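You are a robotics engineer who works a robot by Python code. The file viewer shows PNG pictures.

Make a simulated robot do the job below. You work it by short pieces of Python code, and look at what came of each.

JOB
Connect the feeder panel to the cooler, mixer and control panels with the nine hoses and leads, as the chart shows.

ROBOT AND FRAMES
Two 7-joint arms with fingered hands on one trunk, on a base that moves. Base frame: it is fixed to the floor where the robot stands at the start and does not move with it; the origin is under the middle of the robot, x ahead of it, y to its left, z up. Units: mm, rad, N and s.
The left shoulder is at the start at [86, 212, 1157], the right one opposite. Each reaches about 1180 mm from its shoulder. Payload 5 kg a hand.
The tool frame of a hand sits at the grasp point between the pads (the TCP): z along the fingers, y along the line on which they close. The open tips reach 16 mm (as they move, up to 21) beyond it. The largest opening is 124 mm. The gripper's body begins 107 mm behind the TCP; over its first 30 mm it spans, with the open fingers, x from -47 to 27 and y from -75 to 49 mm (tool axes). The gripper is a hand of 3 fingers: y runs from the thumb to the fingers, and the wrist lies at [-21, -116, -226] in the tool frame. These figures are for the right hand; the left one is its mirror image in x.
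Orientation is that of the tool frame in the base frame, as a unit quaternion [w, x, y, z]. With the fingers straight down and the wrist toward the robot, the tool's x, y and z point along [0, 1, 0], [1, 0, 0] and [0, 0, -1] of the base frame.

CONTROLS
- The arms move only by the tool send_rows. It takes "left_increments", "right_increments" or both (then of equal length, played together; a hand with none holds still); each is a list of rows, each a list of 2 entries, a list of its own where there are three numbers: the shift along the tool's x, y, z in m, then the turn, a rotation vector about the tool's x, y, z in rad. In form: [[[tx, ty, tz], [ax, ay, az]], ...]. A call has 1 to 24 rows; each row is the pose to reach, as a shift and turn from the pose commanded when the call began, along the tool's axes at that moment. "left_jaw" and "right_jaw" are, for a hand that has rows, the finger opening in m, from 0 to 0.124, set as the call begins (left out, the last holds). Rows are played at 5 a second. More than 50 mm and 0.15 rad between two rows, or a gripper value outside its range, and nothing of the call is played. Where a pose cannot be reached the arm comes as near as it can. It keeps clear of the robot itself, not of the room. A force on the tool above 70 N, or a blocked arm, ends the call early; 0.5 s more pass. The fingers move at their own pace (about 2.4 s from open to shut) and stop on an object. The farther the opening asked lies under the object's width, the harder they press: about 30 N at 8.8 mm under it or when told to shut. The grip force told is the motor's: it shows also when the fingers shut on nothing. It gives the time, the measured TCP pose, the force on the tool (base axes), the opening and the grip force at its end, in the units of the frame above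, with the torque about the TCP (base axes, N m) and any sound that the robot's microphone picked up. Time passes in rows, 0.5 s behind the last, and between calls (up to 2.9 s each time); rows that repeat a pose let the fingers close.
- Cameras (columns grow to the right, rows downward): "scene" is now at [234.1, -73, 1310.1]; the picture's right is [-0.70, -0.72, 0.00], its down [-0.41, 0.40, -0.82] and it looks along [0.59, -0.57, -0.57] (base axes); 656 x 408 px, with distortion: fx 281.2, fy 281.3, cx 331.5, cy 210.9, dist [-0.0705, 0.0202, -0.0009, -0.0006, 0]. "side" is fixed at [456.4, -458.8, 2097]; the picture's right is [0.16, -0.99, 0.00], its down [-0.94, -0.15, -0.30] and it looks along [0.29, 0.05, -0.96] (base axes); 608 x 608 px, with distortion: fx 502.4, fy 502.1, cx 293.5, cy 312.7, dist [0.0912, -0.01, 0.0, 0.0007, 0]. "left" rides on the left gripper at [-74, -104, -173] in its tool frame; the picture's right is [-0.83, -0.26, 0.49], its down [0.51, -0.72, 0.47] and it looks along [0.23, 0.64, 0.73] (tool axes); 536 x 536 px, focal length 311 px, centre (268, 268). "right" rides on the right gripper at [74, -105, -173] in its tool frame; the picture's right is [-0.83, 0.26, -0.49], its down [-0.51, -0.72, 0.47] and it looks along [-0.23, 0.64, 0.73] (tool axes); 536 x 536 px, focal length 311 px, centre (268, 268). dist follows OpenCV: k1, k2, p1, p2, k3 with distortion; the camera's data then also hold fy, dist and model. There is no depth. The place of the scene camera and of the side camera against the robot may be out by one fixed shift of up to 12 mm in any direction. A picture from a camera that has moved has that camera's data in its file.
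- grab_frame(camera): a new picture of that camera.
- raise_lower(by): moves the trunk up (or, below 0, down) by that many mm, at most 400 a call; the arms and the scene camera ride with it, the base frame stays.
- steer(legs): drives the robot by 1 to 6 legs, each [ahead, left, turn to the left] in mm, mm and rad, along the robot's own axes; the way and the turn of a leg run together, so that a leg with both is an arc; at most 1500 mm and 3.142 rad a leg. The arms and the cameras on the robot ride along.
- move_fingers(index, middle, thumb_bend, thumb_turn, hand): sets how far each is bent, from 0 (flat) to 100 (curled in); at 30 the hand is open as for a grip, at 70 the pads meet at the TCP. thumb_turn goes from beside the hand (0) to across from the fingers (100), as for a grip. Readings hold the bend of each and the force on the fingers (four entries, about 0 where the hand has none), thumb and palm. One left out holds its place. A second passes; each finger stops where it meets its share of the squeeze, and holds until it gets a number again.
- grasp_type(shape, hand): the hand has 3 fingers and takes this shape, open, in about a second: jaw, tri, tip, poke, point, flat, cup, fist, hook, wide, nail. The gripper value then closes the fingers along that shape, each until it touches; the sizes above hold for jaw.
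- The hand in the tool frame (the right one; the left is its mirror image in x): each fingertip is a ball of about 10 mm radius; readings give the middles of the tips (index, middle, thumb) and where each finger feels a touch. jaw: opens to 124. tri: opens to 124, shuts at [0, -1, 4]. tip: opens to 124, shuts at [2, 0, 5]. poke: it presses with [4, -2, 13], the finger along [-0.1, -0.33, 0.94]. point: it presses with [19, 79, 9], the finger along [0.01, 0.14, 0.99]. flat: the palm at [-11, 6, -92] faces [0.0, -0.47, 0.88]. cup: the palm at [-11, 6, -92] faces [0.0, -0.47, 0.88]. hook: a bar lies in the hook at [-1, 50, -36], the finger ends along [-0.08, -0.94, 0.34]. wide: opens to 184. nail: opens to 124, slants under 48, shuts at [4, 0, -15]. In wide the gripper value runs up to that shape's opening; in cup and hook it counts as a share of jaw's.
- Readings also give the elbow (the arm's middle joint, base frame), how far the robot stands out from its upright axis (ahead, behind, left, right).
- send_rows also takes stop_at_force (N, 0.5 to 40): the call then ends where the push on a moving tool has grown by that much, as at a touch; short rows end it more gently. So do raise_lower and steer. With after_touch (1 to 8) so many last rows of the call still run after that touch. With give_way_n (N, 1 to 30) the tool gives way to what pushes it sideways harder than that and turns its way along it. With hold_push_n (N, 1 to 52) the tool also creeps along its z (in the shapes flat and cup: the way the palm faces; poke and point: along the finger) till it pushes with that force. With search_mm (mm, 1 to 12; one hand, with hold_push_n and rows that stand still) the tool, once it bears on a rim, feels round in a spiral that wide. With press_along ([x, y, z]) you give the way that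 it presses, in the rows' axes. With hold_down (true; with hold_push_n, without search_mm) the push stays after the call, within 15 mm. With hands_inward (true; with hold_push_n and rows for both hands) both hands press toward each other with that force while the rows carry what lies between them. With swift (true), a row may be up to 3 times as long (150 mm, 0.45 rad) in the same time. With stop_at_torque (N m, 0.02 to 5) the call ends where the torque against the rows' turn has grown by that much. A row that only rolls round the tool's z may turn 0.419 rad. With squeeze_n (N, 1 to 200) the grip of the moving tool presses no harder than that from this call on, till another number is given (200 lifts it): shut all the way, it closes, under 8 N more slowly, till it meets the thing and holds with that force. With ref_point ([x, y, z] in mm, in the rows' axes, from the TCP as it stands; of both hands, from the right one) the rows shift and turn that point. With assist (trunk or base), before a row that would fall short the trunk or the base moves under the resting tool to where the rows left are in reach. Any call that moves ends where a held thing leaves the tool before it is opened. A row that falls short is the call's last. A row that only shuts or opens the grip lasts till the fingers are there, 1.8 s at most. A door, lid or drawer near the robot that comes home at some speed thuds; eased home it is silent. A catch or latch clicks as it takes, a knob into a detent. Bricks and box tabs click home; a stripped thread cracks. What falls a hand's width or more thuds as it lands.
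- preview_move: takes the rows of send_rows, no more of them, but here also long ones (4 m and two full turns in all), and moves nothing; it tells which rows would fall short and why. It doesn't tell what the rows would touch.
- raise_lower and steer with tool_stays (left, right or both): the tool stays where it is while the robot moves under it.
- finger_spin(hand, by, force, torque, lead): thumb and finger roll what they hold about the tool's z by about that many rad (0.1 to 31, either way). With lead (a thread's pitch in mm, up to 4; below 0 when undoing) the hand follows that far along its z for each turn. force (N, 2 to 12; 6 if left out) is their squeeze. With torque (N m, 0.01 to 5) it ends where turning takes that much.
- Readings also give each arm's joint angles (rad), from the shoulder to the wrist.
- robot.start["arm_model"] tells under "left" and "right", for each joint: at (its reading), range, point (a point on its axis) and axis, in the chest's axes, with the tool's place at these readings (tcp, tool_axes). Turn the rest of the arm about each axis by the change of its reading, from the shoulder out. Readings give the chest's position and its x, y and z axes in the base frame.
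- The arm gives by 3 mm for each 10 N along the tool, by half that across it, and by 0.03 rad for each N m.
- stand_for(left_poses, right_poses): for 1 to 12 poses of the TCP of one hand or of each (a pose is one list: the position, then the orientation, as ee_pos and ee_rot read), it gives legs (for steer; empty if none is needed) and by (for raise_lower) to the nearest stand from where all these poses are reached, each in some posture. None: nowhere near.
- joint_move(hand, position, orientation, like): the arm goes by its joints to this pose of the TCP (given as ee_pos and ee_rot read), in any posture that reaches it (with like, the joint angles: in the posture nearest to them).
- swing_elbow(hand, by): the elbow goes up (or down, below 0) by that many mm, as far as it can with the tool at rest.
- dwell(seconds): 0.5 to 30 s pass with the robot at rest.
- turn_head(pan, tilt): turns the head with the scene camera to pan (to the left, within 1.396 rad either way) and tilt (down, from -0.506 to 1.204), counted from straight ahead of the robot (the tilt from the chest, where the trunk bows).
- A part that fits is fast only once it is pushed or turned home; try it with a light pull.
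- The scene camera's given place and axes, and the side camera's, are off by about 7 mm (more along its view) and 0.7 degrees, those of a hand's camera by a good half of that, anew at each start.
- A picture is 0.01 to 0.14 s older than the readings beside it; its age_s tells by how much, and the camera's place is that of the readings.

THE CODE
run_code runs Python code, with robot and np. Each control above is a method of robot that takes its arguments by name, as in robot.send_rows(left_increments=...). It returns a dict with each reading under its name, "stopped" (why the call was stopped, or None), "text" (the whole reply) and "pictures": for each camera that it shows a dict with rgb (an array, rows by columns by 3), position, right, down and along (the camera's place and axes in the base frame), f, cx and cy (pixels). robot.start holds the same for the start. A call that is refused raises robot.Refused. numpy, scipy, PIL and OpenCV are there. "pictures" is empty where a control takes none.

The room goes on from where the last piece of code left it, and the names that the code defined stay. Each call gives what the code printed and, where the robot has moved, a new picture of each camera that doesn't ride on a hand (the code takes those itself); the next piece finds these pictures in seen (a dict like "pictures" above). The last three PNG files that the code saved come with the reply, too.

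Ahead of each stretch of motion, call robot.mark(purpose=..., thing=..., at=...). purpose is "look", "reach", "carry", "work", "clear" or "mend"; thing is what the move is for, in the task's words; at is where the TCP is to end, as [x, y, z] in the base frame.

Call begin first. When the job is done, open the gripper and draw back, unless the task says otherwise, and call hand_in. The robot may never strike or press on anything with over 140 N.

Request:
begin()

```text
The code runs in /workdir/runs/start0.
t: 0.0
left_ee_pos: [742.2, -1.5, 1284.2]
left_ee_rot: [0.001, 0.707, 0.707, 0.001]
left_wrist_force: [0.8, -0.9, -0.2]
left_wrist_torque: [-0.03, 0.0, 0.0]
left_finger_gap: 123.9
left_grasp_force: 0.1
left_shape: jaw
left_bend: [30.0, 30.0, 30.0, 97.0]
left_finger forces: [0.0, 0.0, 0.0, 0.0, 0.0, 0.0]
left_fingertips: [[-9.0, 70.7, 3.8], [16.0, 70.9, 5.3], [0.0, -71.6, 1.9]]
left_joint angles: [2.248, 0.354, -0.916, 1.663, 1.059, -2.011, 1.025]
left_elbow: [535.6, 351.5, 1230.0]
right_ee_pos: [376.9, -546.7, 1226.7]
right_ee_rot: [0.0, 0.707, 0.707, 0.0]
right_wrist_force: [0.0, -0.3, 0.3]
right_wrist_torque: [0.05, 0.0, 0.0]
right_finger_gap: 124.0
right_grasp_force: 0.1
right_shape: jaw
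right_bend: [30.0, 30.0, 30.0, 97.0]
right_finger forces: [0.1, 0.0, 0.1, 0.0, 0.0, 0.0]
right_fingertips: [[9.3, 70.0, 3.7], [-16.2, 72.6, 5.2], [0.5, -72.5, 1.7]]
right_joint angles: [0.241, 1.316, 1.4, 2.168, 1.686, -1.99, 0.38]
right_elbow: [64.6, -686.6, 1073.3]
trunk travel left (down, up): [-350.0, 213.0]
robot x, y, heading: [-1.6, 2.9, -0.001]
stands out: [839.0, 284.0, 442.0, 759.0]
chest position: [69.7, -0.2, 1167.4]
chest axes: [[0.8428, 0.0, -0.5382], [0.0, 1.0, 0.0], [0.5382, 0.0, 0.8428]]
head pan, tilt: [-0.773, 0.611]
at 0 s; pictures: scene, side
```

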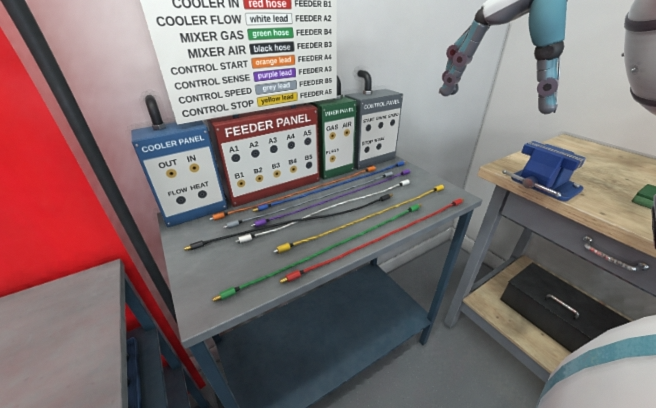

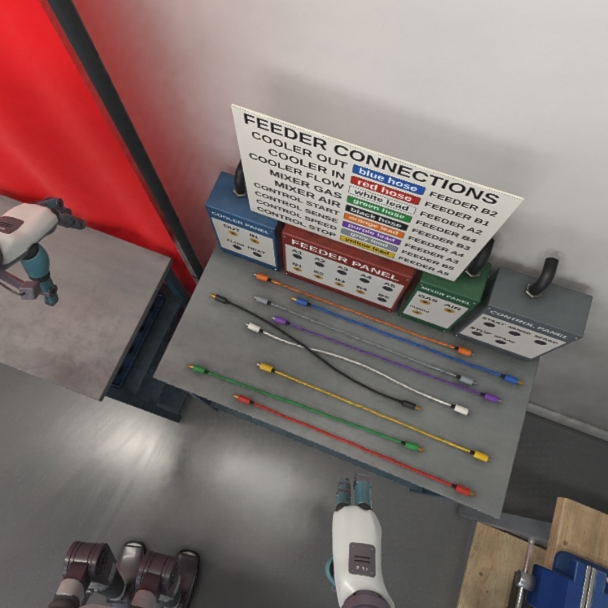

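```python
from PIL import Image
import cv2, json
print(robot.start.keys())
P=robot.start['pictures']
for k,v in P.items():
    print(k,{a:b for a,b in v.items() if a!='rgb'})
def save(img,name,crop=None,s=1):
    im=Image.fromarray(img)
    if crop: im=im.crop(crop)
    if s!=1: im=im.resize((int(im.width*s),int(im.height*s)),Image.BICUBIC)
    im.save(name)
save(P['side']['rgb'],'a.png',(140,80,608,530),3)
save(P['scene']['rgb'],'b.png',(120,0,500,330),4)
print(robot.start['arm_model'])
print(robot.start['text'] if 'text' in robot.start else '')
```

```text
dict_keys(['stopped', 'text', 't', 'left_ee_pos', 'left_ee_rot', 'left_wrist_force', 'left_wrist_torque', 'left_finger_gap', 'left_grasp_force', 'left_shape', 'left_bend', 'left_finger forces', 'left_fingertips', 'left_joint angles', 'left_elbow', 'right_ee_pos', 'right_ee_rot', 'right_wrist_force', 'right_wrist_torque', 'right_finger_gap', 'right_grasp_force', 'right_shape', 'right_bend', 'right_finger forces', 'right_fingertips', 'right_joint angles', 'right_elbow', 'trunk travel left (down, up)', 'robot x, y, heading', 'stands out', 'chest position', 'chest axes', 'head pan, tilt', 'pictures', 'arm_model'])
scene {'position': array([ 234.1,  -73. , 1310.1]), 'right': array([-0.6988, -0.7153,  0.    ]), 'down': array([-0.4108,  0.4012, -0.8187]), 'along': array([ 0.5856, -0.5721, -0.5742]), 'f': 281.2, 'cx': 331.5, 'cy': 210.9, 'fy': 281.3, 'dist': array([-0.0705,  0.0202, -0.0009, -0.0006,  0.    ]), 'model': 'radial', 'age_s': 0.038}
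right {'position': array([ 273.6, -472.3, 1400.1]), 'right': array([ 0.263 , -0.8297,  0.4924]), 'down': array([-0.7211, -0.508 , -0.4709]), 'along': array([ 0.6409, -0.2313, -0.732 ]), 'f': 310.7, 'cx': 268.0, 'cy': 268.0, 'age_s': 0.033}
left {'position': array([ 638.1,  -76.4, 1456.9]), 'right': array([-0.2627, -0.8303, -0.4916]), 'down': array([-0.7221,  0.507 , -0.4707]), 'along': array([ 0.6401,  0.2313, -0.7327]), 'f': 310.7, 'cx': 268.0, 'cy': 268.0, 'age_s': 0.047}
side {'position': array([ 456.4, -458.8, 2097. ]), 'right': array([ 0.1555, -0.9878,  0.    ]), 'down': array([-0.9438, -0.1486, -0.2954]), 'along': array([ 0.2918,  0.0459, -0.9554]), 'f': 502.4, 'cx': 293.5, 'cy': 312.7, 'fy': 502.1, 'dist': array([ 0.0912, -0.01  ,  0.    ,  0.0007,  0.    ]), 'model': 'radial', 'age_s': 0.029}
{'left': {'at': [2.24711, 0.35378, -0.9163, 1.66295, 1.05994, -2.0101, 1.02416], 'range': [[-1.15192, 2.96706], [-0.40143, 2.56563], [-2.56563, 2.56563], [0.03491, 2.51327], [-2.86234, 2.86234], [-2.00713, 2.00713], [-3.00197, 3.00197]], 'point': [[20.0, 127.9, 0.0], [20.0, 211.7, 0.0], [125.0, 261.5, 84.3], [364.0, 350.8, 304.1], [356.6, 251.5, 410.6], [286.5, 19.4, 587.8], [338.1, 19.4, 568.6]], 'axis': [[0.0, -1.0, 0.0], [-0.626, 0.0, 0.7799], [-0.7315, -0.3465, -0.5872], [0.6611, -0.5711, -0.4866], [0.2333, 0.7729, -0.5901], [-0.2987, -0.5205, -0.7999], [-0.9367, -0.0002, 0.35]], 'slides': [False, False, False, False, False, False, False], 'tcp': [505.4, -1.9, 459.9], 'tool_axes': [[-0.0005, 1.0, -0.0007], [0.8433, 0.0008, 0.5375], [0.5375, -0.0003, -0.8433]]}, 'right': {'at': [0.24103, 1.31615, 1.39958, 2.16787, 1.68669, -1.99002, 0.37996], 'range': [[-1.15192, 2.96706], [-0.40143, 2.56563], [-2.56563, 2.56563], [0.03491, 2.51327], [-2.86234, 2.86234], [-2.00713, 2.00713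], [-3.00197, 3.00197]], 'point': [[20.0, -128.0, 0.0], [20.0, -211.7, 0.0], [28.6, -350.6, -35.1], [46.5, -683.6, -82.3], [35.0, -669.5, 62.4], [9.5, -567.8, 343.7], [61.0, -567.8, 324.5]], 'axis': [[0.0, -1.0, 0.0], [-0.9711, 0.0, -0.2387], [0.0601, -0.9678, -0.2446], [-0.9963, -0.0429, -0.075], [-0.0851, 0.3388, 0.937], [0.1298, -0.9286, 0.3476], [0.937, 0.0003, -0.3493]], 'slides': [False, False, False, False, False, False, False], 'tcp': [228.4, -546.4, 215.9], 'tool_axes': [[-0.0003, 1.0, -0.0001], [0.8429, 0.0003, 0.5381], [0.5381, 0.0001, -0.8429]]}}
t: 0.0
left_ee_pos: [742.2, -1.5, 1284.2]
left_ee_rot: [0.001, 0.707, 0.707, 0.001]
left_wrist_force: [0.8, -0.9, -0.2]
left_wrist_torque: [-0.03, 0.0, 0.0]
left_finger_gap: 123.9
left_grasp_force: 0.1
left_shape: jaw
left_bend: [30.0, 30.0, 30.0, 97.0]
left_finger forces: [0.0, 0.0, 0.0, 0.0, 0.0, 0.0]
left_fingertips: [[-9.0, 70.7, 3.8], [16.0, 70.9, 5.3], [0.0, -71.6, 1.9]]
left_joint angles: [2.248, 0.354, -0.916, 1.663, 1.059, -2.011, 1.025]
left_elbow: [535.6, 351.5, 1230.0]
right_ee_pos: [376.9, -546.7, 1226.7]
right_ee_rot: [0.0, 0.707, 0.707, 0.0]
right_wrist_force: [0.0, -0.3, 0.3]
right_wrist_torque: [0.05, 0.0, 0.0]
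right_finger_gap: 124.0
right_grasp_force: 0.1
right_shape: jaw
right_bend: [30.0, 30.0, 30.0, 97.0]
right_finger forces: [0.1, 0.0, 0.1, 0.0, 0.0, 0.0]
right_fingertips: [[9.3, 70.0, 3.7], [-16.2, 72.6, 5.2], [0.5, -72.5, 1.7]]
right_joint angles: [0.241, 1.316, 1.4, 2.168, 1.686, -1.99, 0.38]
right_elbow: [64.6, -686.6, 1073.3]
trunk travel left (down, up): [-350.0, 213.0]
robot x, y, heading: [-1.6, 2.9, -0.001]
stands out: [839.0, 284.0, 442.0, 759.0]
chest position: [69.7, -0.2, 1167.4]
chest axes: [[0.8428, 0.0, -0.5382], [0.0, 1.0, 0.0], [0.5382, 0.0, 0.8428]]
head pan, tilt: [-0.773, 0.611]
at 0 s; pictures: a.png, b.png
```

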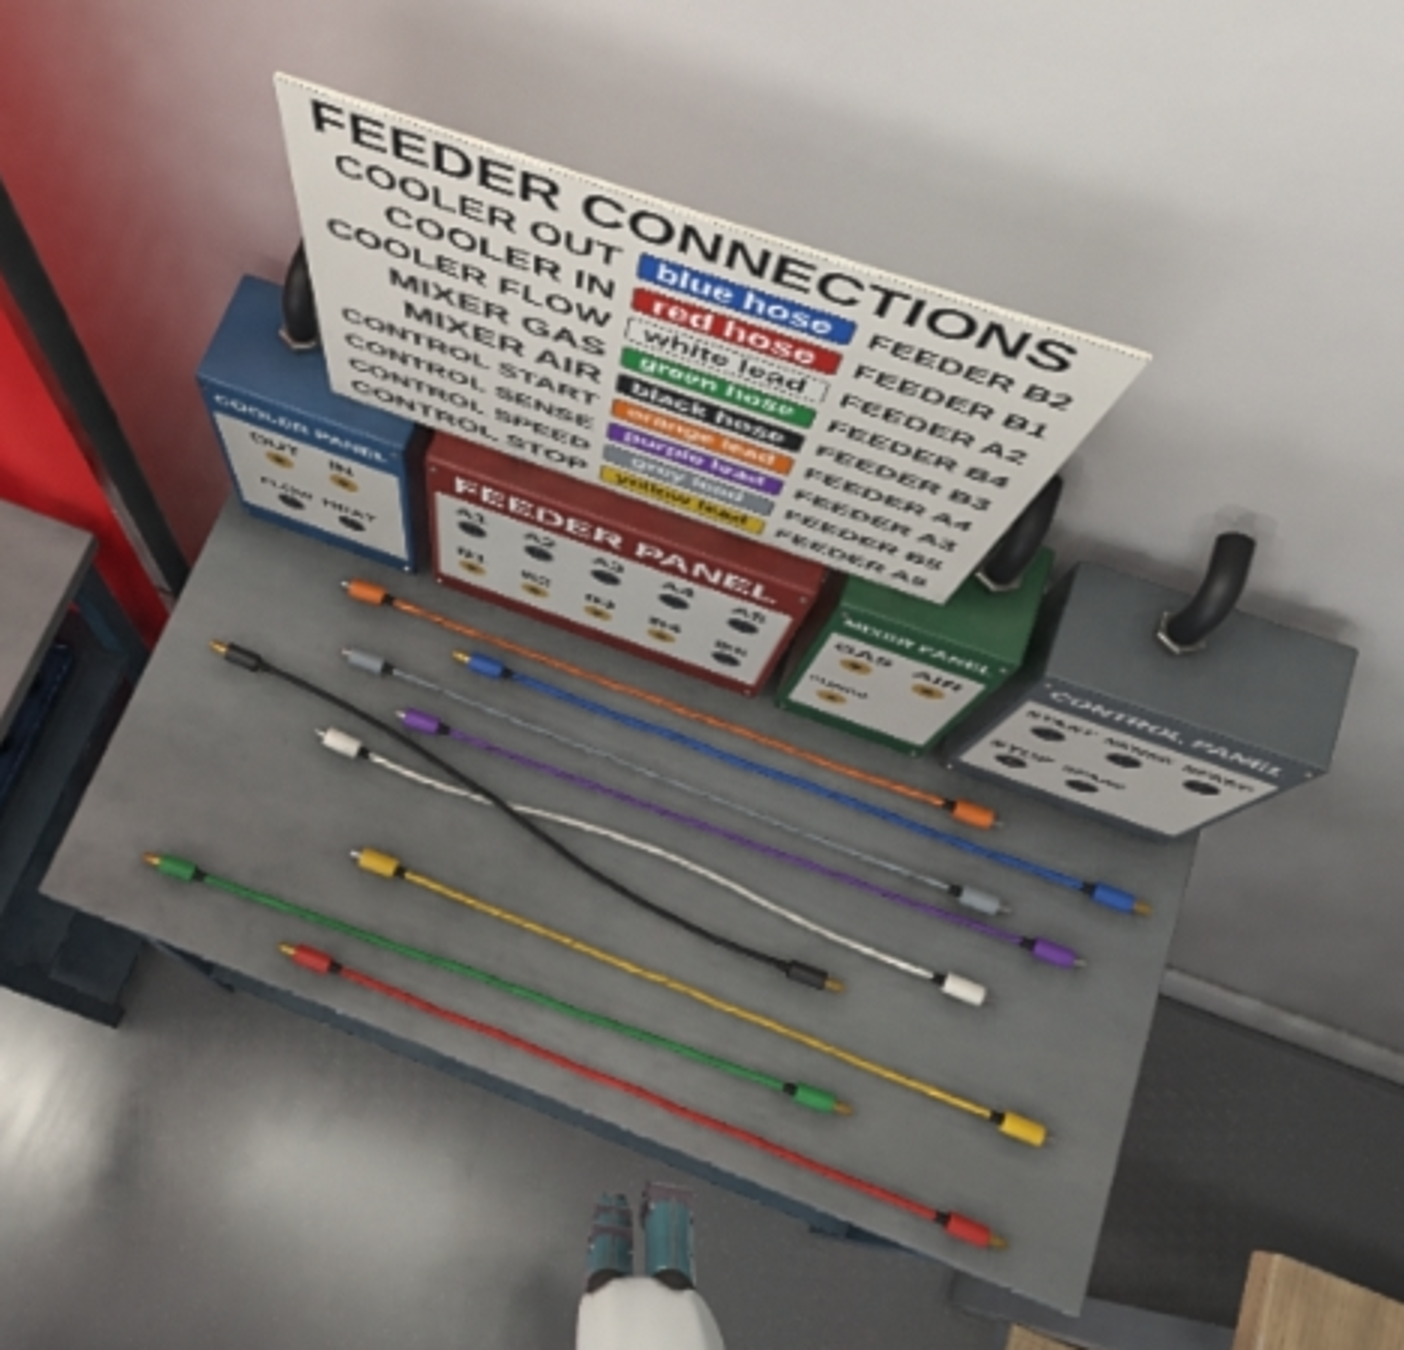

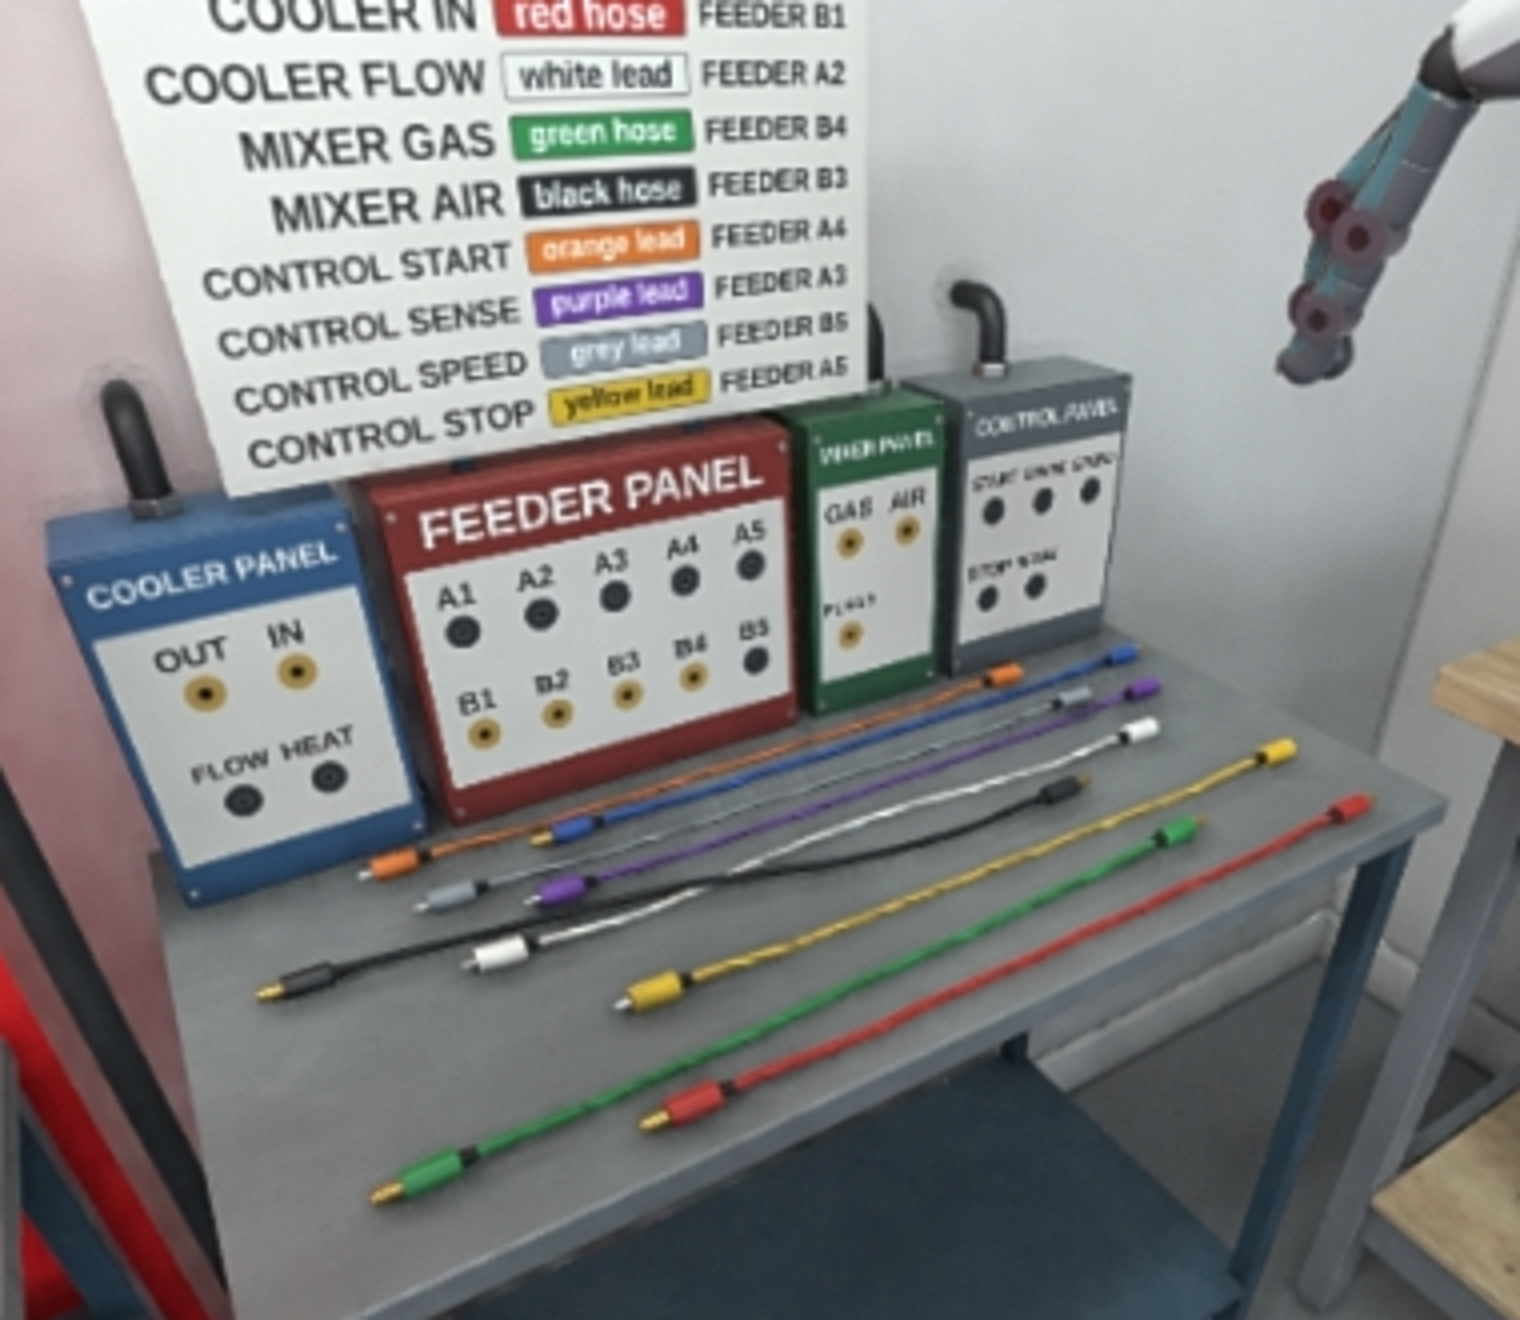

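```python
save(P['right']['rgb'],'a.png',None,2.5)
save(P['left']['rgb'],'b.png',None,2)
import inspect
print([m for m in dir(robot) if not m.startswith('_')])
```

```text
['Refused', 'start']
at 0 s; pictures: a.png, b.png
```

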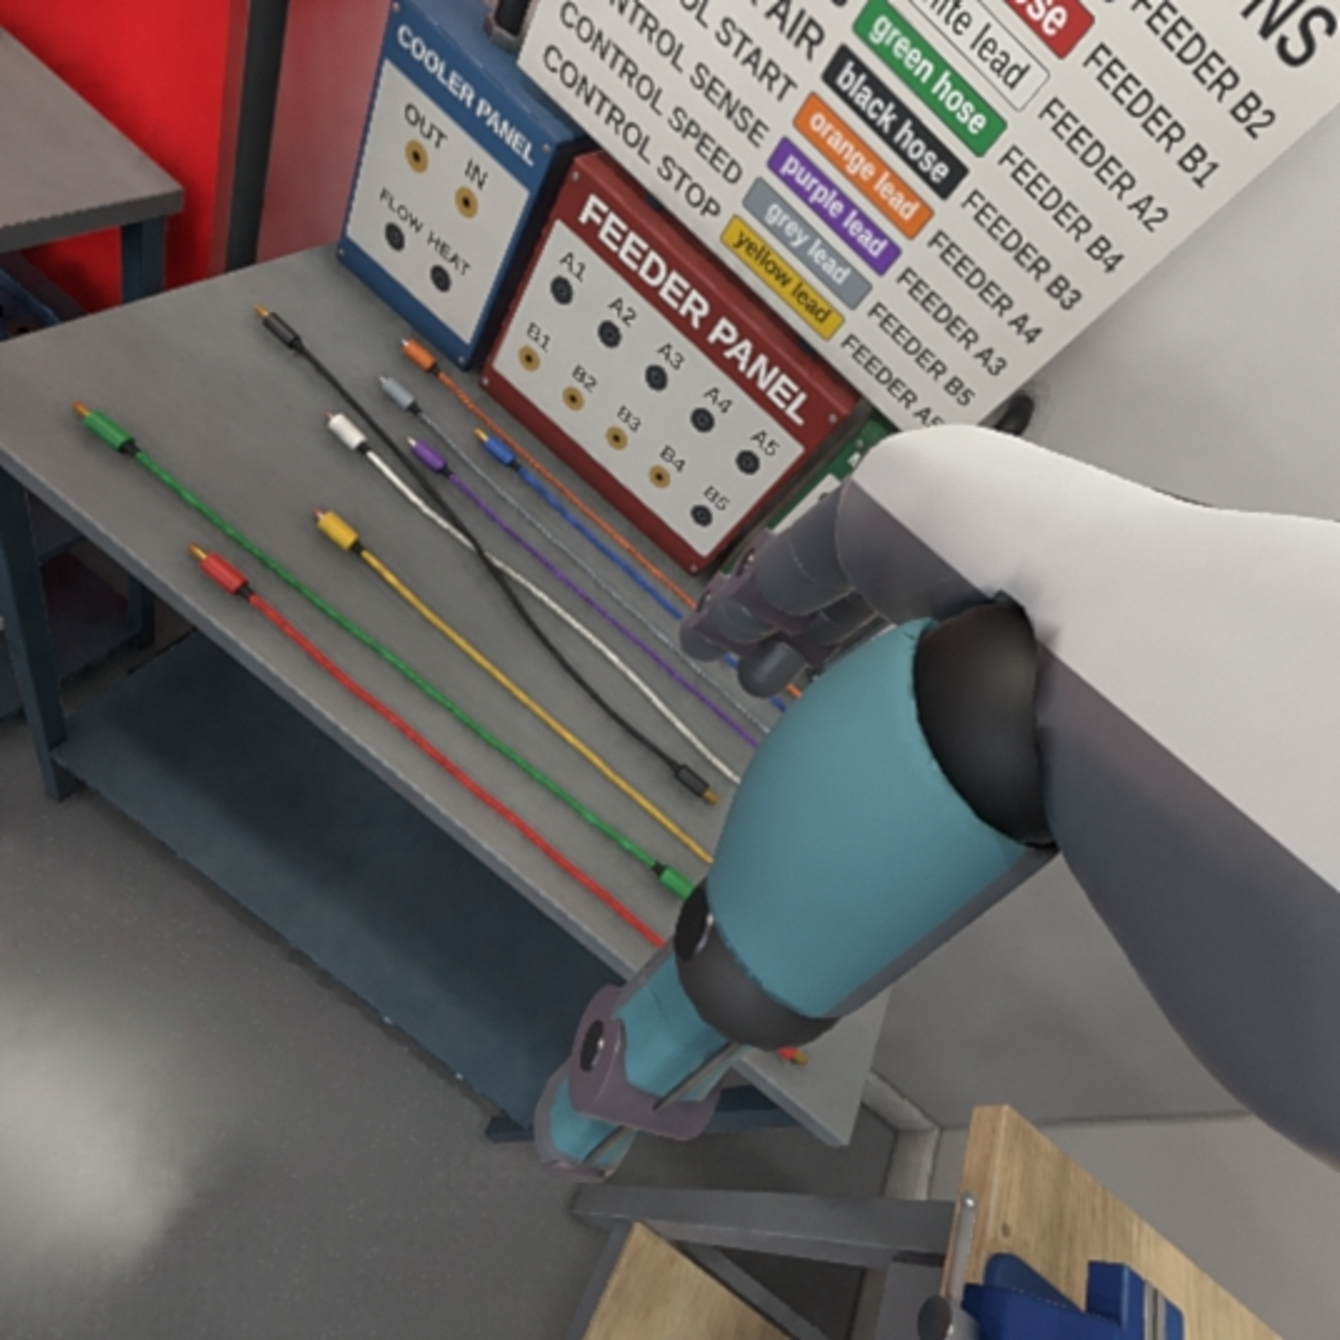

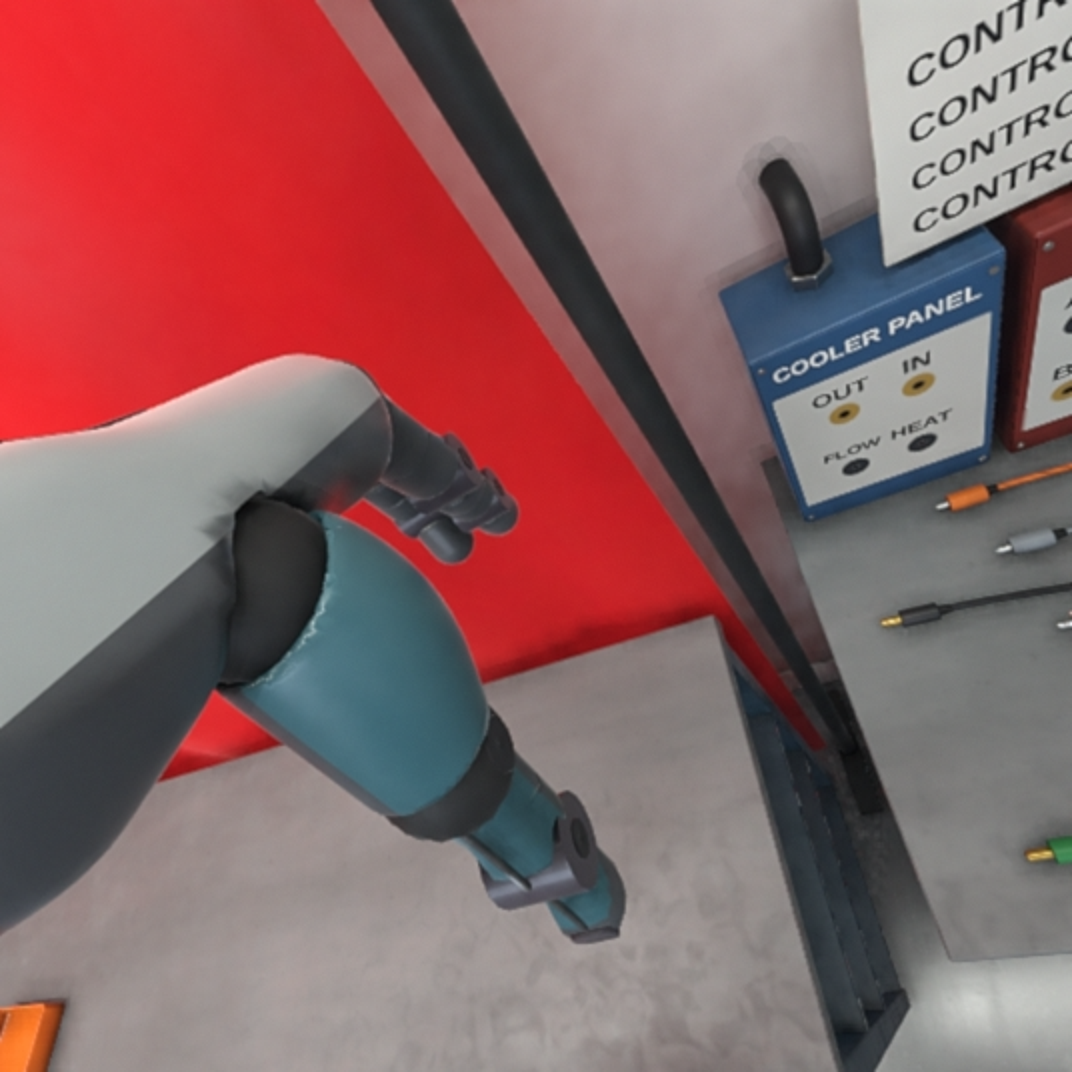

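```python
from scipy.spatial.transform import Rotation as Rot
from scipy.optimize import least_squares
np.set_printoptions(precision=2,suppress=True,linewidth=160)
def camR(c): 
    R=np.array([c['right'],c['down'],c['along']],float).T
    U,_,Vt=np.linalg.svd(R); return U@Vt
def camK(c): return np.array([[c['f'],0,c['cx']],[0,c.get('fy',c['f']),c['cy']],[0,0,1.]])
def ray(c,uv):
    d=np.array(c.get('dist',np.zeros(5)),float)
    p=cv2.undistortPointsIter(np.array([[uv]],float),camK(c),d,None,None,(cv2.TERM_CRITERIA_COUNT|cv2.TERM_CRITERIA_EPS,50,1e-9))[0,0]
    v=camR(c)@np.array([p[0],p[1],1]); return np.array(c['position'],float),v/np.linalg.norm(v)
def proj(c,X):
    X=np.atleast_2d(np.array(X,float)); q=(X-c['position'])@camR(c)
    x=q[:,0]/q[:,2]; y=q[:,1]/q[:,2]
    k1,k2,p1,p2,k3=c.get('dist',np.zeros(5)); r2=x*x+y*y; f=1+k1*r2+k2*r2**2+k3*r2**3
    xd=x*f+2*p1*x*y+p2*(r2+2*x*x); yd=y*f+p1*(r2+2*y*y)+2*p2*x*y
    return np.stack([c['f']*xd+c['cx'],c.get('fy',c['f'])*yd+c['cy']],1)
def tri(obs):
    A=np.zeros((3,3));b=np.zeros(3);rs=[]
    for c,uv in obs:
        o,d=ray(c,uv);M=np.eye(3)-np.outer(d,d);A+=M;b+=M@o;rs.append((o,M))
    X=np.linalg.solve(A,b); return X,[round(float(np.linalg.norm(M@(X-o))),1) for o,M in rs]
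def un(uv,x0,y0,s): return (x0+(uv[0]+.5)/s-.5,y0+(uv[1]+.5)/s-.5)
sd=dict(OUT=(281,459),IN=(344,483),FLOW=(291,501),HEAT=(351,523),A1=(473,528),A2=(539,552),A3=(606,577),A4=(674,601),A5=(743,625),B1=(472,567),B2=(535,589),B3=(597,612),B4=(661,635),B5=(726,658),GAS=(856,666),AIR=(927,691),PURGE=(831,696),START=(1048,734),SENSE=(1123,760),SPEED=(1201,787),STOP=(1011,760),SPARE=(1082,786),
 orL=(366,592),orR=(974,813),blL=(487,665),blR=(1114,898),gyL=(366,661),gyR=(981,899),puL=(422,721),puR=(1054,951),whL=(342,743),whR=(964,989),bkL=(243,657),bkR=(808,975),yeL=(378,863),yeR=(1023,1128),grL=(177,867),grR=(815,1098),reL=(313,957),reR=(968,1229),cFL=(42,888),cFR=(1079,1313))
sc=dict(OUT=(205,693),IN=(297,671),FLOW=(243,801),HEAT=(329,777),A1=(462,632),A2=(541,613),A3=(615,596),A4=(684,580),A5=(750,565),B1=(484,734),B2=(558,714),B3=(627,694),B4=(693,677),B5=(756,660),GAS=(849,543),AIR=(907,530),PURGE=(849,635),START=(993,511),SENSE=(1043,500),SPEED=(1090,490),STOP=(987,598),SPARE=(1035,586),
 orL=(394,864),orR=(1005,675),blL=(573,830),blR=(1122,656),gyL=(451,896),gyR=(1074,699),puL=(562,890),puR=(1142,688),whL=(500,954),whR=(1140,731),bkL=(307,981),bkR=(1061,790),yeL=(655,991),yeR=(1277,753),grL=(431,1173),grR=(1179,831),reL=(696,1102),reR=(1352,809),cFR=(1446,800))
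rt=dict(OUT=(416,156),IN=(467,202),FLOW=(395,236),HEAT=(441,278),A1=(562,291),A2=(609,333),A3=(656,377),A4=(702,419),A5=(748,461),B1=(529,358),B2=(573,398),B3=(617,437),B4=(659,476),B5=(702,515),orL=(420,355),blL=(498,449),gyL=(399,394),puL=(430,457),whL=(347,432),bkL=(280,330),bkR=(691,780),yeL=(338,530),grL=(107,429),reL=(223,572),cFR=(846,1143))
lt=dict(OUT=(844,413),IN=(918,384),FLOW=(855,467),HEAT=(922,442),orL=(968,497),gyL=(1033,541),bkL=(921,614),cFL=(950,960))
OBS0={}
for k in sd:
    o=[('side',un(sd[k],140,80,3))]
    if k in sc:o.append(('scene',un(sc[k],120,0,4)))
    if k in rt:o.append(('right',un(rt[k],0,0,2.5)))
    if k in lt:o.append(('left',un(lt[k],0,0,2)))
    OBS0[k]=o
    print(k,*tri([(P[n],uv) for n,uv in o]))
```

```text
OUT [ 974.06 -222.11  995.23] [9.7, 9.6, 11.6, 4.8]
IN [ 961.66 -277.22  995.44] [8.7, 9.5, 11.0, 4.8]
FLOW [ 974.31 -221.61  914.17] [9.4, 10.2, 12.3, 4.4]
HEAT [ 962.18 -276.98  914.33] [8.4, 10.0, 11.6, 4.9]
A1 [ 937.16 -385.09  993.88] [7.8, 7.5, 10.7]
A2 [ 924.24 -439.8   995.06] [7.7, 7.6, 11.0]
A3 [ 911.95 -495.03  994.61] [7.4, 7.0, 10.4]
A4 [ 900.64 -549.93  994.27] [7.5, 6.6, 10.2]
A5 [ 889.43 -605.45  993.73] [7.0, 6.3, 9.8]
B1 [ 936.21 -384.57  914.07] [8.1, 8.1, 11.6]
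B2 [ 924.95 -440.04  913.33] [8.0, 7.9, 11.5]
B3 [ 912.65 -494.8   914.13] [7.4, 7.3, 10.8]
B4 [ 901.15 -549.87  912.89] [7.5, 6.9, 10.8]
B5 [ 889.78 -605.86  912.12] [7.0, 6.4, 10.1]
GAS [ 871.62 -700.7   984.96] [2.3, 2.3]
AIR [ 858.87 -755.64  985.86] [1.6, 1.6]
PURGE [ 872.58 -701.01  902.7 ] [1.8, 1.8]
START [ 839.11 -846.12  986.09] [2.2, 2.2]
SENSE [ 826.73 -901.01  986.77] [1.7, 1.7]
SPEED [ 814.8  -956.82  986.71] [1.7, 1.7]
STOP [ 840.34 -847.25  903.93] [1.7, 1.7]
SPARE [ 827.75 -903.15  903.66] [1.9, 1.9]
orL [ 925.2  -292.3   851.48] [8.3, 10.3, 12.2, 4.9]
orR [ 808.99 -841.09  838.9 ] [0.7, 0.7]
blL [ 871.81 -406.52  850.44] [9.5, 9.3, 13.7]
blR [ 755.86 -956.06  838.6 ] [1.4, 1.4]
gyL [ 861.9  -303.53  850.79] [8.2, 9.6, 11.7, 4.7]
gyR [ 736.99 -851.    837.33] [0.6, 0.6]
puL [ 813.08 -360.49  850.13] [7.8, 8.1, 11.6]
puR [ 703.36 -909.73  839.98] [0.9, 0.9]
whL [ 782.5  -295.04  851.06] [8.8, 8.5, 12.2]
whR [ 660.28 -840.55  839.4 ] [0.4, 0.4]
bkL [ 847.94 -195.21  850.06] [9.4, 10.3, 13.2, 5.1]
bkR [ 651.52 -708.01  845.95] [6.8, 5.1, 10.0]
yeL [ 684.16 -343.85  851.99] [8.5, 8.1, 11.8]
yeR [ 558.96 -890.67  840.07] [0.4, 0.4]
grL [ 653.21 -178.58  853.82] [9.5, 9.9, 12.8]
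grR [ 553.81 -729.19  841.  ] [0.9, 0.9]
reL [ 597.14 -304.93  852.94] [8.6, 9.2, 12.1]
reR [ 475.94 -851.84  841.22] [1.6, 1.6]
cFL [626.76 -65.56 800.26] [1.6, 1.6]
cFR [ 433.96 -934.72  831.16] [3.7, 3.4, 6.7]
at 0 s; pictures: none, as the robot has not moved
```

```python
def adj(c,p):
    R=camR(c); R2=R@Rot.from_rotvec(p[3:6]).as_matrix()
    d=dict(c); d['position']=np.array(c['position'])+R@p[:3]; d['right'],d['down'],d['along']=R2.T; return d
names=[k for k in OBS0 if k not in('cFL','cFR')]
X0=np.array([tri([(P[n],uv) for n,uv in OBS0[k]])[0] for k in names])
cams=['side','scene','right','left']
socks=names[:22]
def res(p):
    C={n:adj(P[n],p[6*i:6*i+6]) for i,n in enumerate(cams)}
    X=p[24:].reshape(-1,3); r=[]
    for k,x in zip(names,X):
        for n,uv in OBS0[k]: r+=list((proj(C[n],x)[0]-uv)/0.35)
    for i,n in enumerate(cams):
        s=(8,0.009) if i<2 else (2.5,0.005)
        r+=list(p[6*i:6*i+3]/s[0])+list(p[6*i+3:6*i+6]/s[1])
    zp=X[22:,2]; r+=list((zp-zp.mean())/1.0)
    up=[X[names.index(k),2] for k in 'OUT IN A1 A2 A3 A4 A5 GAS AIR START SENSE SPEED'.split()]
    r+=list((np.array(up)-np.mean(up))/0.5)
    return np.array(r)
s=least_squares(res,np.r_[np.zeros(24),X0.ravel()],x_scale=np.r_[np.tile([1,1,1,.002,.002,.002],4),np.ones(X0.size)])
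print(s.cost,len(s.fun)); 
for i,n in enumerate(cams): print(n,s.x[6*i:6*i+3],np.degrees(s.x[6*i+3:6*i+6]))
C0={n:adj(P[n],s.x[6*i:6*i+6]) for i,n in enumerate(cams)}
X=dict(zip(names,s.x[24:].reshape(-1,3)))
S=np.array([X[k] for k in socks]); d=np.linalg.svd(S[:,:2]-S[:,:2].mean(0))[2][0]
if d[1]<0:d=-d
TH=np.arctan2(-d[0],d[1]); print(np.degrees(TH))
def Rz(a): return Rot.from_rotvec([0,0,a]).as_matrix()
B=Rz(TH)
for k in names: print(k,X[k],B.T@X[k])
def onz(c,uv,z):
    o,d=ray(c,uv); return o+d*(z-o[2])/d[2]
zt=np.mean([X[k][2] for k in names[22:]])-10
for n,uv in dict(FL=(153.5,376),FR=(499.5,517.5),wood=(476,521),wood2=(557,497),lt1=(171,260),lt2=(100,399)).items():
    print(n,B.T@onz(C0['side'],uv,zt),B.T@onz(C0['side'],uv,900))
save(P['side']['rgb'],'a.png',None,2.2)
save(P['scene']['rgb'],'b.png',None,2.2)
```

```text
30.67721523447734 276
side [-5.36 -7.47 -5.05] [-0.15 -0.29  0.01]
scene [-11.04  -6.35  -0.12] [0.35 0.3  0.44]
right [0.66 0.66 1.57] [-0.15  0.13 -0.52]
left [ 0.5   1.65 -1.31] [-0.05 -0.08  0.43]
-12.407653297931178
OUT [ 970.01 -219.09 1002.14] [ 994.43   -5.55 1002.14]
IN [ 957.68 -273.72 1002.16] [ 994.13  -61.56 1002.16]
FLOW [ 970.2  -218.65  921.78] [994.52  -5.08 921.78]
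HEAT [ 957.9  -273.59  922.16] [994.31 -61.38 922.16]
A1 [ 934.87 -381.22 1001.92] [ 994.94 -171.44 1001.92]
A2 [ 922.73 -435.46 1002.28] [ 994.75 -227.03 1002.28]
A3 [ 910.07 -490.33 1002.26] [ 994.17 -283.33 1002.26]
A4 [ 898.47 -544.77 1002.29] [ 994.53 -339.   1002.29]
A5 [ 886.88 -599.71 1002.28] [ 995.02 -395.15 1002.28]
B1 [ 934.23 -380.83  922.31] [ 994.23 -171.2   922.31]
B2 [ 922.71 -435.81  921.99] [ 994.79 -227.37  921.99]
B3 [ 910.09 -490.12  923.21] [ 994.14 -283.13  923.21]
B4 [ 898.32 -544.62  922.45] [ 994.35 -338.88  922.45]
B5 [ 886.62 -599.96  922.18] [ 994.82 -395.45  922.18]
GAS [ 866.85 -687.58 1002.25] [ 994.34 -485.26 1002.25]
AIR [ 854.74 -741.89 1002.32] [ 994.19 -540.91 1002.32]
PURGE [ 867.23 -687.01  922.38] [ 994.59 -484.63  922.38]
START [ 835.04 -831.49 1002.3 ] [ 994.2  -632.64 1002.3 ]
SENSE [ 823.14 -885.81 1002.35] [ 994.25 -688.26 1002.35]
SPEED [ 811.26 -940.92 1002.32] [ 994.49 -744.63 1002.32]
STOP [ 835.64 -831.43  922.77] [ 994.77 -632.46  922.77]
SPARE [ 823.2  -886.72  922.23] [ 994.5  -689.14  922.23]
orL [ 921.27 -288.88  859.68] [961.82 -84.19 859.68]
orR [ 804.88 -824.65  858.97] [ 963.27 -632.45  858.97]
blL [ 870.36 -402.48  859.22] [ 936.51 -206.07  859.22]
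blR [ 752.21 -938.13  858.67] [ 936.21 -754.6   858.67]
gyL [ 858.49 -299.83  859.17] [ 902.86 -108.37  859.17]
gyR [ 733.7 -833.9  858.4] [ 895.74 -656.78  858.4 ]
puL [ 812.1  -357.05  858.71] [ 869.85 -174.22  858.71]
puR [ 701.06 -892.83  858.86] [ 876.52 -721.35  858.86]
whL [ 782.37 -291.95  858.75] [ 826.82 -117.02  858.75]
whR [ 658.74 -824.23  858.66] [ 820.45 -663.44  858.66]
bkL [ 844.94 -192.37  858.77] [866.54  -6.33 858.77]
bkR [ 649.63 -700.31  858.71] [ 784.93 -544.37  858.71]
yeL [ 684.95 -340.47  859.09] [ 742.11 -185.34  859.09]
yeR [ 559.2  -873.88  858.45] [ 733.91 -733.31  858.45]
grL [ 655.12 -175.5   859.06] [677.53 -30.64 859.06]
grR [ 554.48 -714.38  858.93] [ 695.02 -578.55  858.93]
reL [ 598.73 -301.6   859.07] [ 649.55 -165.9   859.07]
reR [ 477.78 -835.74  858.51] [ 646.2  -713.56  858.51]
FL [621.68  68.8  848.87] [618.66  52.03 900.  ]
FR [ 621.64 -807.54  848.87] [ 618.63 -788.62  900.  ]
wood [ 594.46 -761.34  848.87] [ 592.55 -744.29  900.  ]
wood2 [ 713.11 -914.69  848.87] [ 706.37 -891.41  900.  ]
lt1 [921.37 163.99 848.87] [906.15 143.34 900.  ]
lt2 [524.37 164.38 848.87] [525.32 143.71 900.  ]
at 0 s; pictures: a.png, b.png
```

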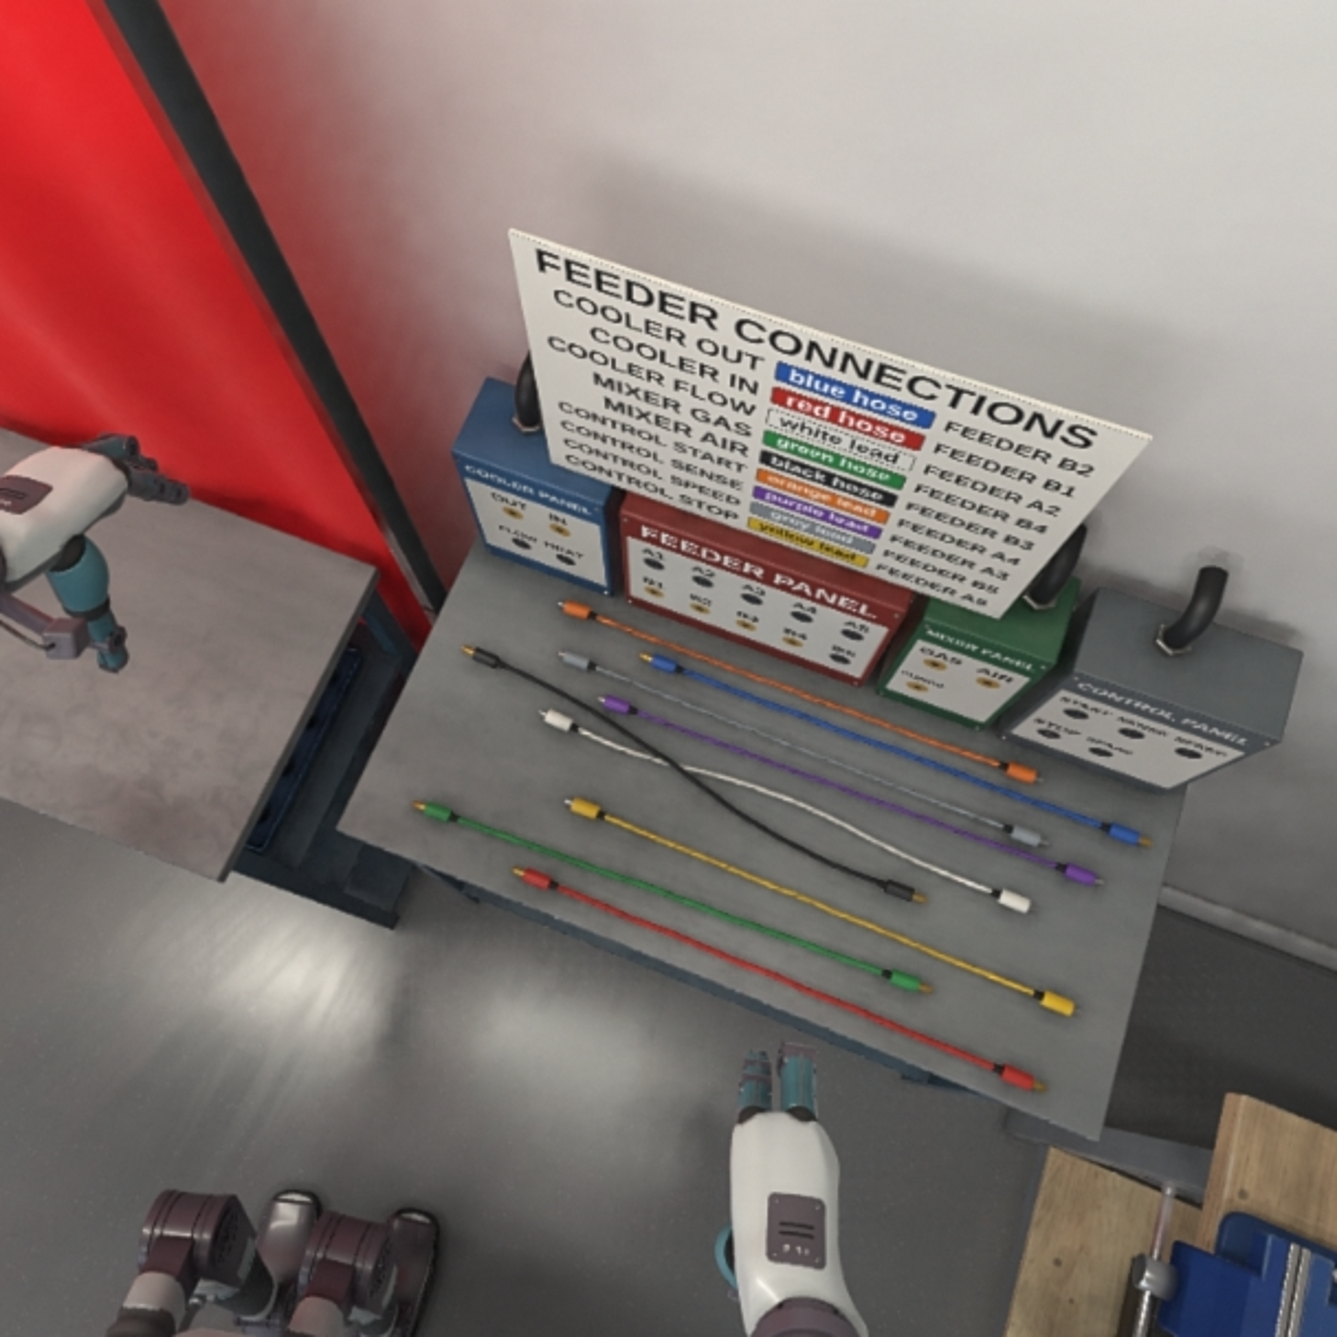

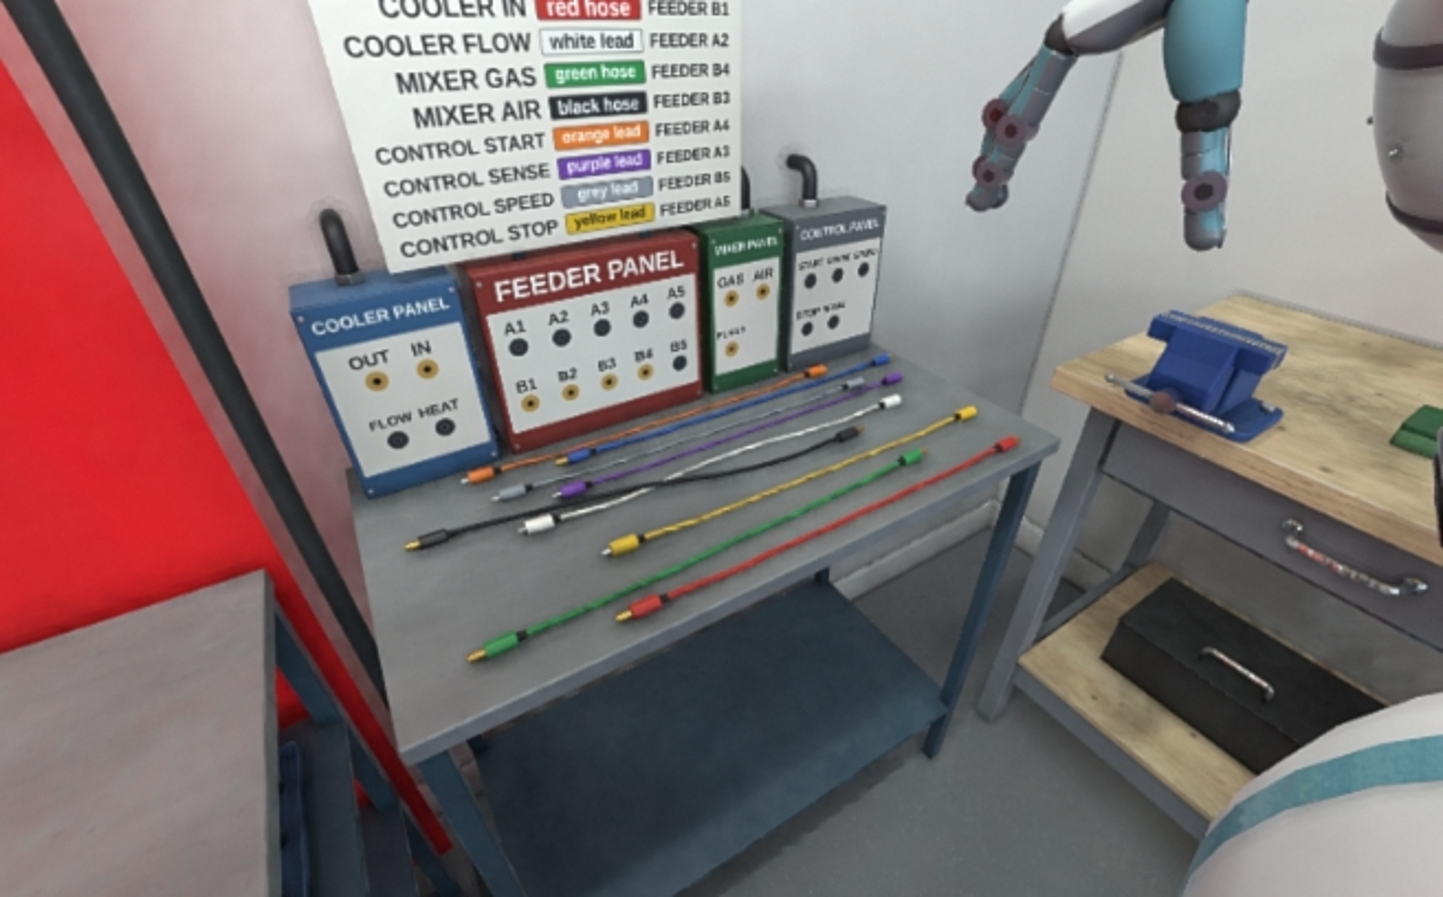

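```python
def T0(**k):
    X_,e=tri([(C0[n],un(uv[:2],0,0,uv[2])) for n,uv in k.items()]); return B.T@X_,e
print('wood corner',T0(scene=(1054,366,2.2),side=(1226,1094,2.2),right=(975,1106,2.5)))
print('vise handle end',T0(scene=(1108,378,2.2),side=(1169,1188,2.2),right=(969,1199,2.5)))
print('vise hub',T0(scene=(1162,402,2.2),side=(1153,1277,2.2),right=(936,1316,2.5)))
print('vise jaw',T0(scene=(1168,311,2.2),side=(1295,1246,2.2),right=(1128,1265,2.5)))
print('left table corner',T0(scene=(265,570,2.2),side=(376,568,2.2),left=(714,616,2)))
print('chart BL',T0(scene=(389,273,2.2),side=(552,461,2.2),left=(885,266,2),right=(518,63,2.5)))
print('chart BR',T0(scene=(740,215,2.2),side=(1000,618,2.2)))
print('cooler TL',T0(scene=(290,311,2.2),side=(453,451,2.2),left=(749,362,2)))
print('cooler BL',T0(scene=(368,499,2.2),left=(807,522,2),right=(339,256,2.5)))
print('feeder BR',T0(scene=(702,400,2.2),side=(860,686,2.2),right=(695,577,2.5)))
for uv in [(170,1192),(395,1220),(415,1208)]:
    print([onz(C0['side'],un(uv,0,0,2.2),z) for z in (30,450)])
AM=robot.start['arm_model']
def fk(side,q,chp,chR,full=False):
    m=AM[side]; R=np.eye(3); t=np.zeros(3); pts=[]; axs=[]
    for i in range(7):
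        p=np.array(m['point'][i]); a=np.array(m['axis'][i]); a=a/np.linalg.norm(a)
        pts.append(R@p+t); axs.append(R@a)
        Ri=Rot.from_rotvec(a*(q[i]-m['at'][i])).as_matrix()
        t=t+R@(p-Ri@p); R=R@Ri
    tp=chp+chR@(R@np.array(m['tcp'])+t); tR=chR@R@np.array(m['tool_axes']).T
    if full: return tp,tR,np.array([chp+chR@p for p in pts]),np.array([chR@a for a in axs])
    return tp,tR
def q2R(q): return Rot.from_quat([q[1],q[2],q[3],q[0]]).as_matrix()
def R2q(R):
    x,y,z,w=Rot.from_matrix(R).as_quat(); return [float(w),float(x),float(y),float(z)]
st=robot.start
chp=np.array(st['chest position']); chR=np.array(st['chest axes']).T
for sde in('left','right'):
    print(fk(sde,st[sde+'_joint angles'],chp,chR,True)[0::2])
save(P['right']['rgb'],'a.png',(110,110,230,240),10)
save(P['left']['rgb'],'b.png',(400,170,536,330),8)
save(P['scene']['rgb'],'c.png',(420,0,600,130),7)
```

```text
wood corner (array([ 702.41, -886.47,  901.71]), [7.5, 5.2, 11.8])
vise handle end (array([ 600.7 , -838.66,  946.87]), [0.7, 1.0, 1.1])
vise hub (array([ 526.12, -838.1 ,  943.83]), [0.6, 5.3, 5.7])
vise jaw (array([ 592.25, -903.08, 1027.92]), [8.6, 4.4, 11.4])
left table corner (array([927.47, 167.07, 848.51]), [1.5, 1.0, 1.3])
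chart BL (array([1015.28,  -53.35, 1112.14]), [0.1, 0.4, 0.8, 0.7])
chart BR (array([1015.15, -513.52, 1112.79]), [0.1, 0.1])
cooler TL (array([ 996.9 ,   49.32, 1097.43]), [0.6, 0.9, 1.2])
cooler BL (array([997.23,  49.28, 853.45]), [0.5, 0.9, 1.3])
feeder BR (array([ 998.4 , -432.17,  849.59]), [2.0, 1.2, 2.5])
[array([ 89.27, 308.57,  30.  ]), array([164.57, 154.43, 450.  ])]
[array([ 99.96, -72.52,  30.  ]), array([ 173.1 , -149.49,  450.  ])]
[array([ 122.15, -101.42,   30.  ]), array([ 190.8 , -172.54,  450.  ])]
(array([ 743.16,   -1.7 , 1283.74]), array([[  86.56,  127.7 , 1156.64],
       [  86.56,  211.5 , 1156.64],
       [ 220.4 ,  261.33, 1171.29],
       [ 540.05,  350.71, 1228.2 ],
       [ 591.05,  251.44, 1322.02],
       [ 627.18,   19.4 , 1509.2 ],
       [ 660.39,   19.46, 1465.29]]))
(array([ 378.38, -546.74, 1226.52]), array([[  86.56, -128.2 , 1156.64],
       [  86.56, -211.9 , 1156.64],
       [  74.91, -350.79, 1122.41],
       [  64.56, -683.79, 1072.95],
       [ 132.7 , -669.69, 1201.12],
       [ 262.51, -568.  , 1451.97],
       [ 295.61, -568.04, 1408.1 ]]))
at 0 s; pictures: a.png, b.png, c.png
```

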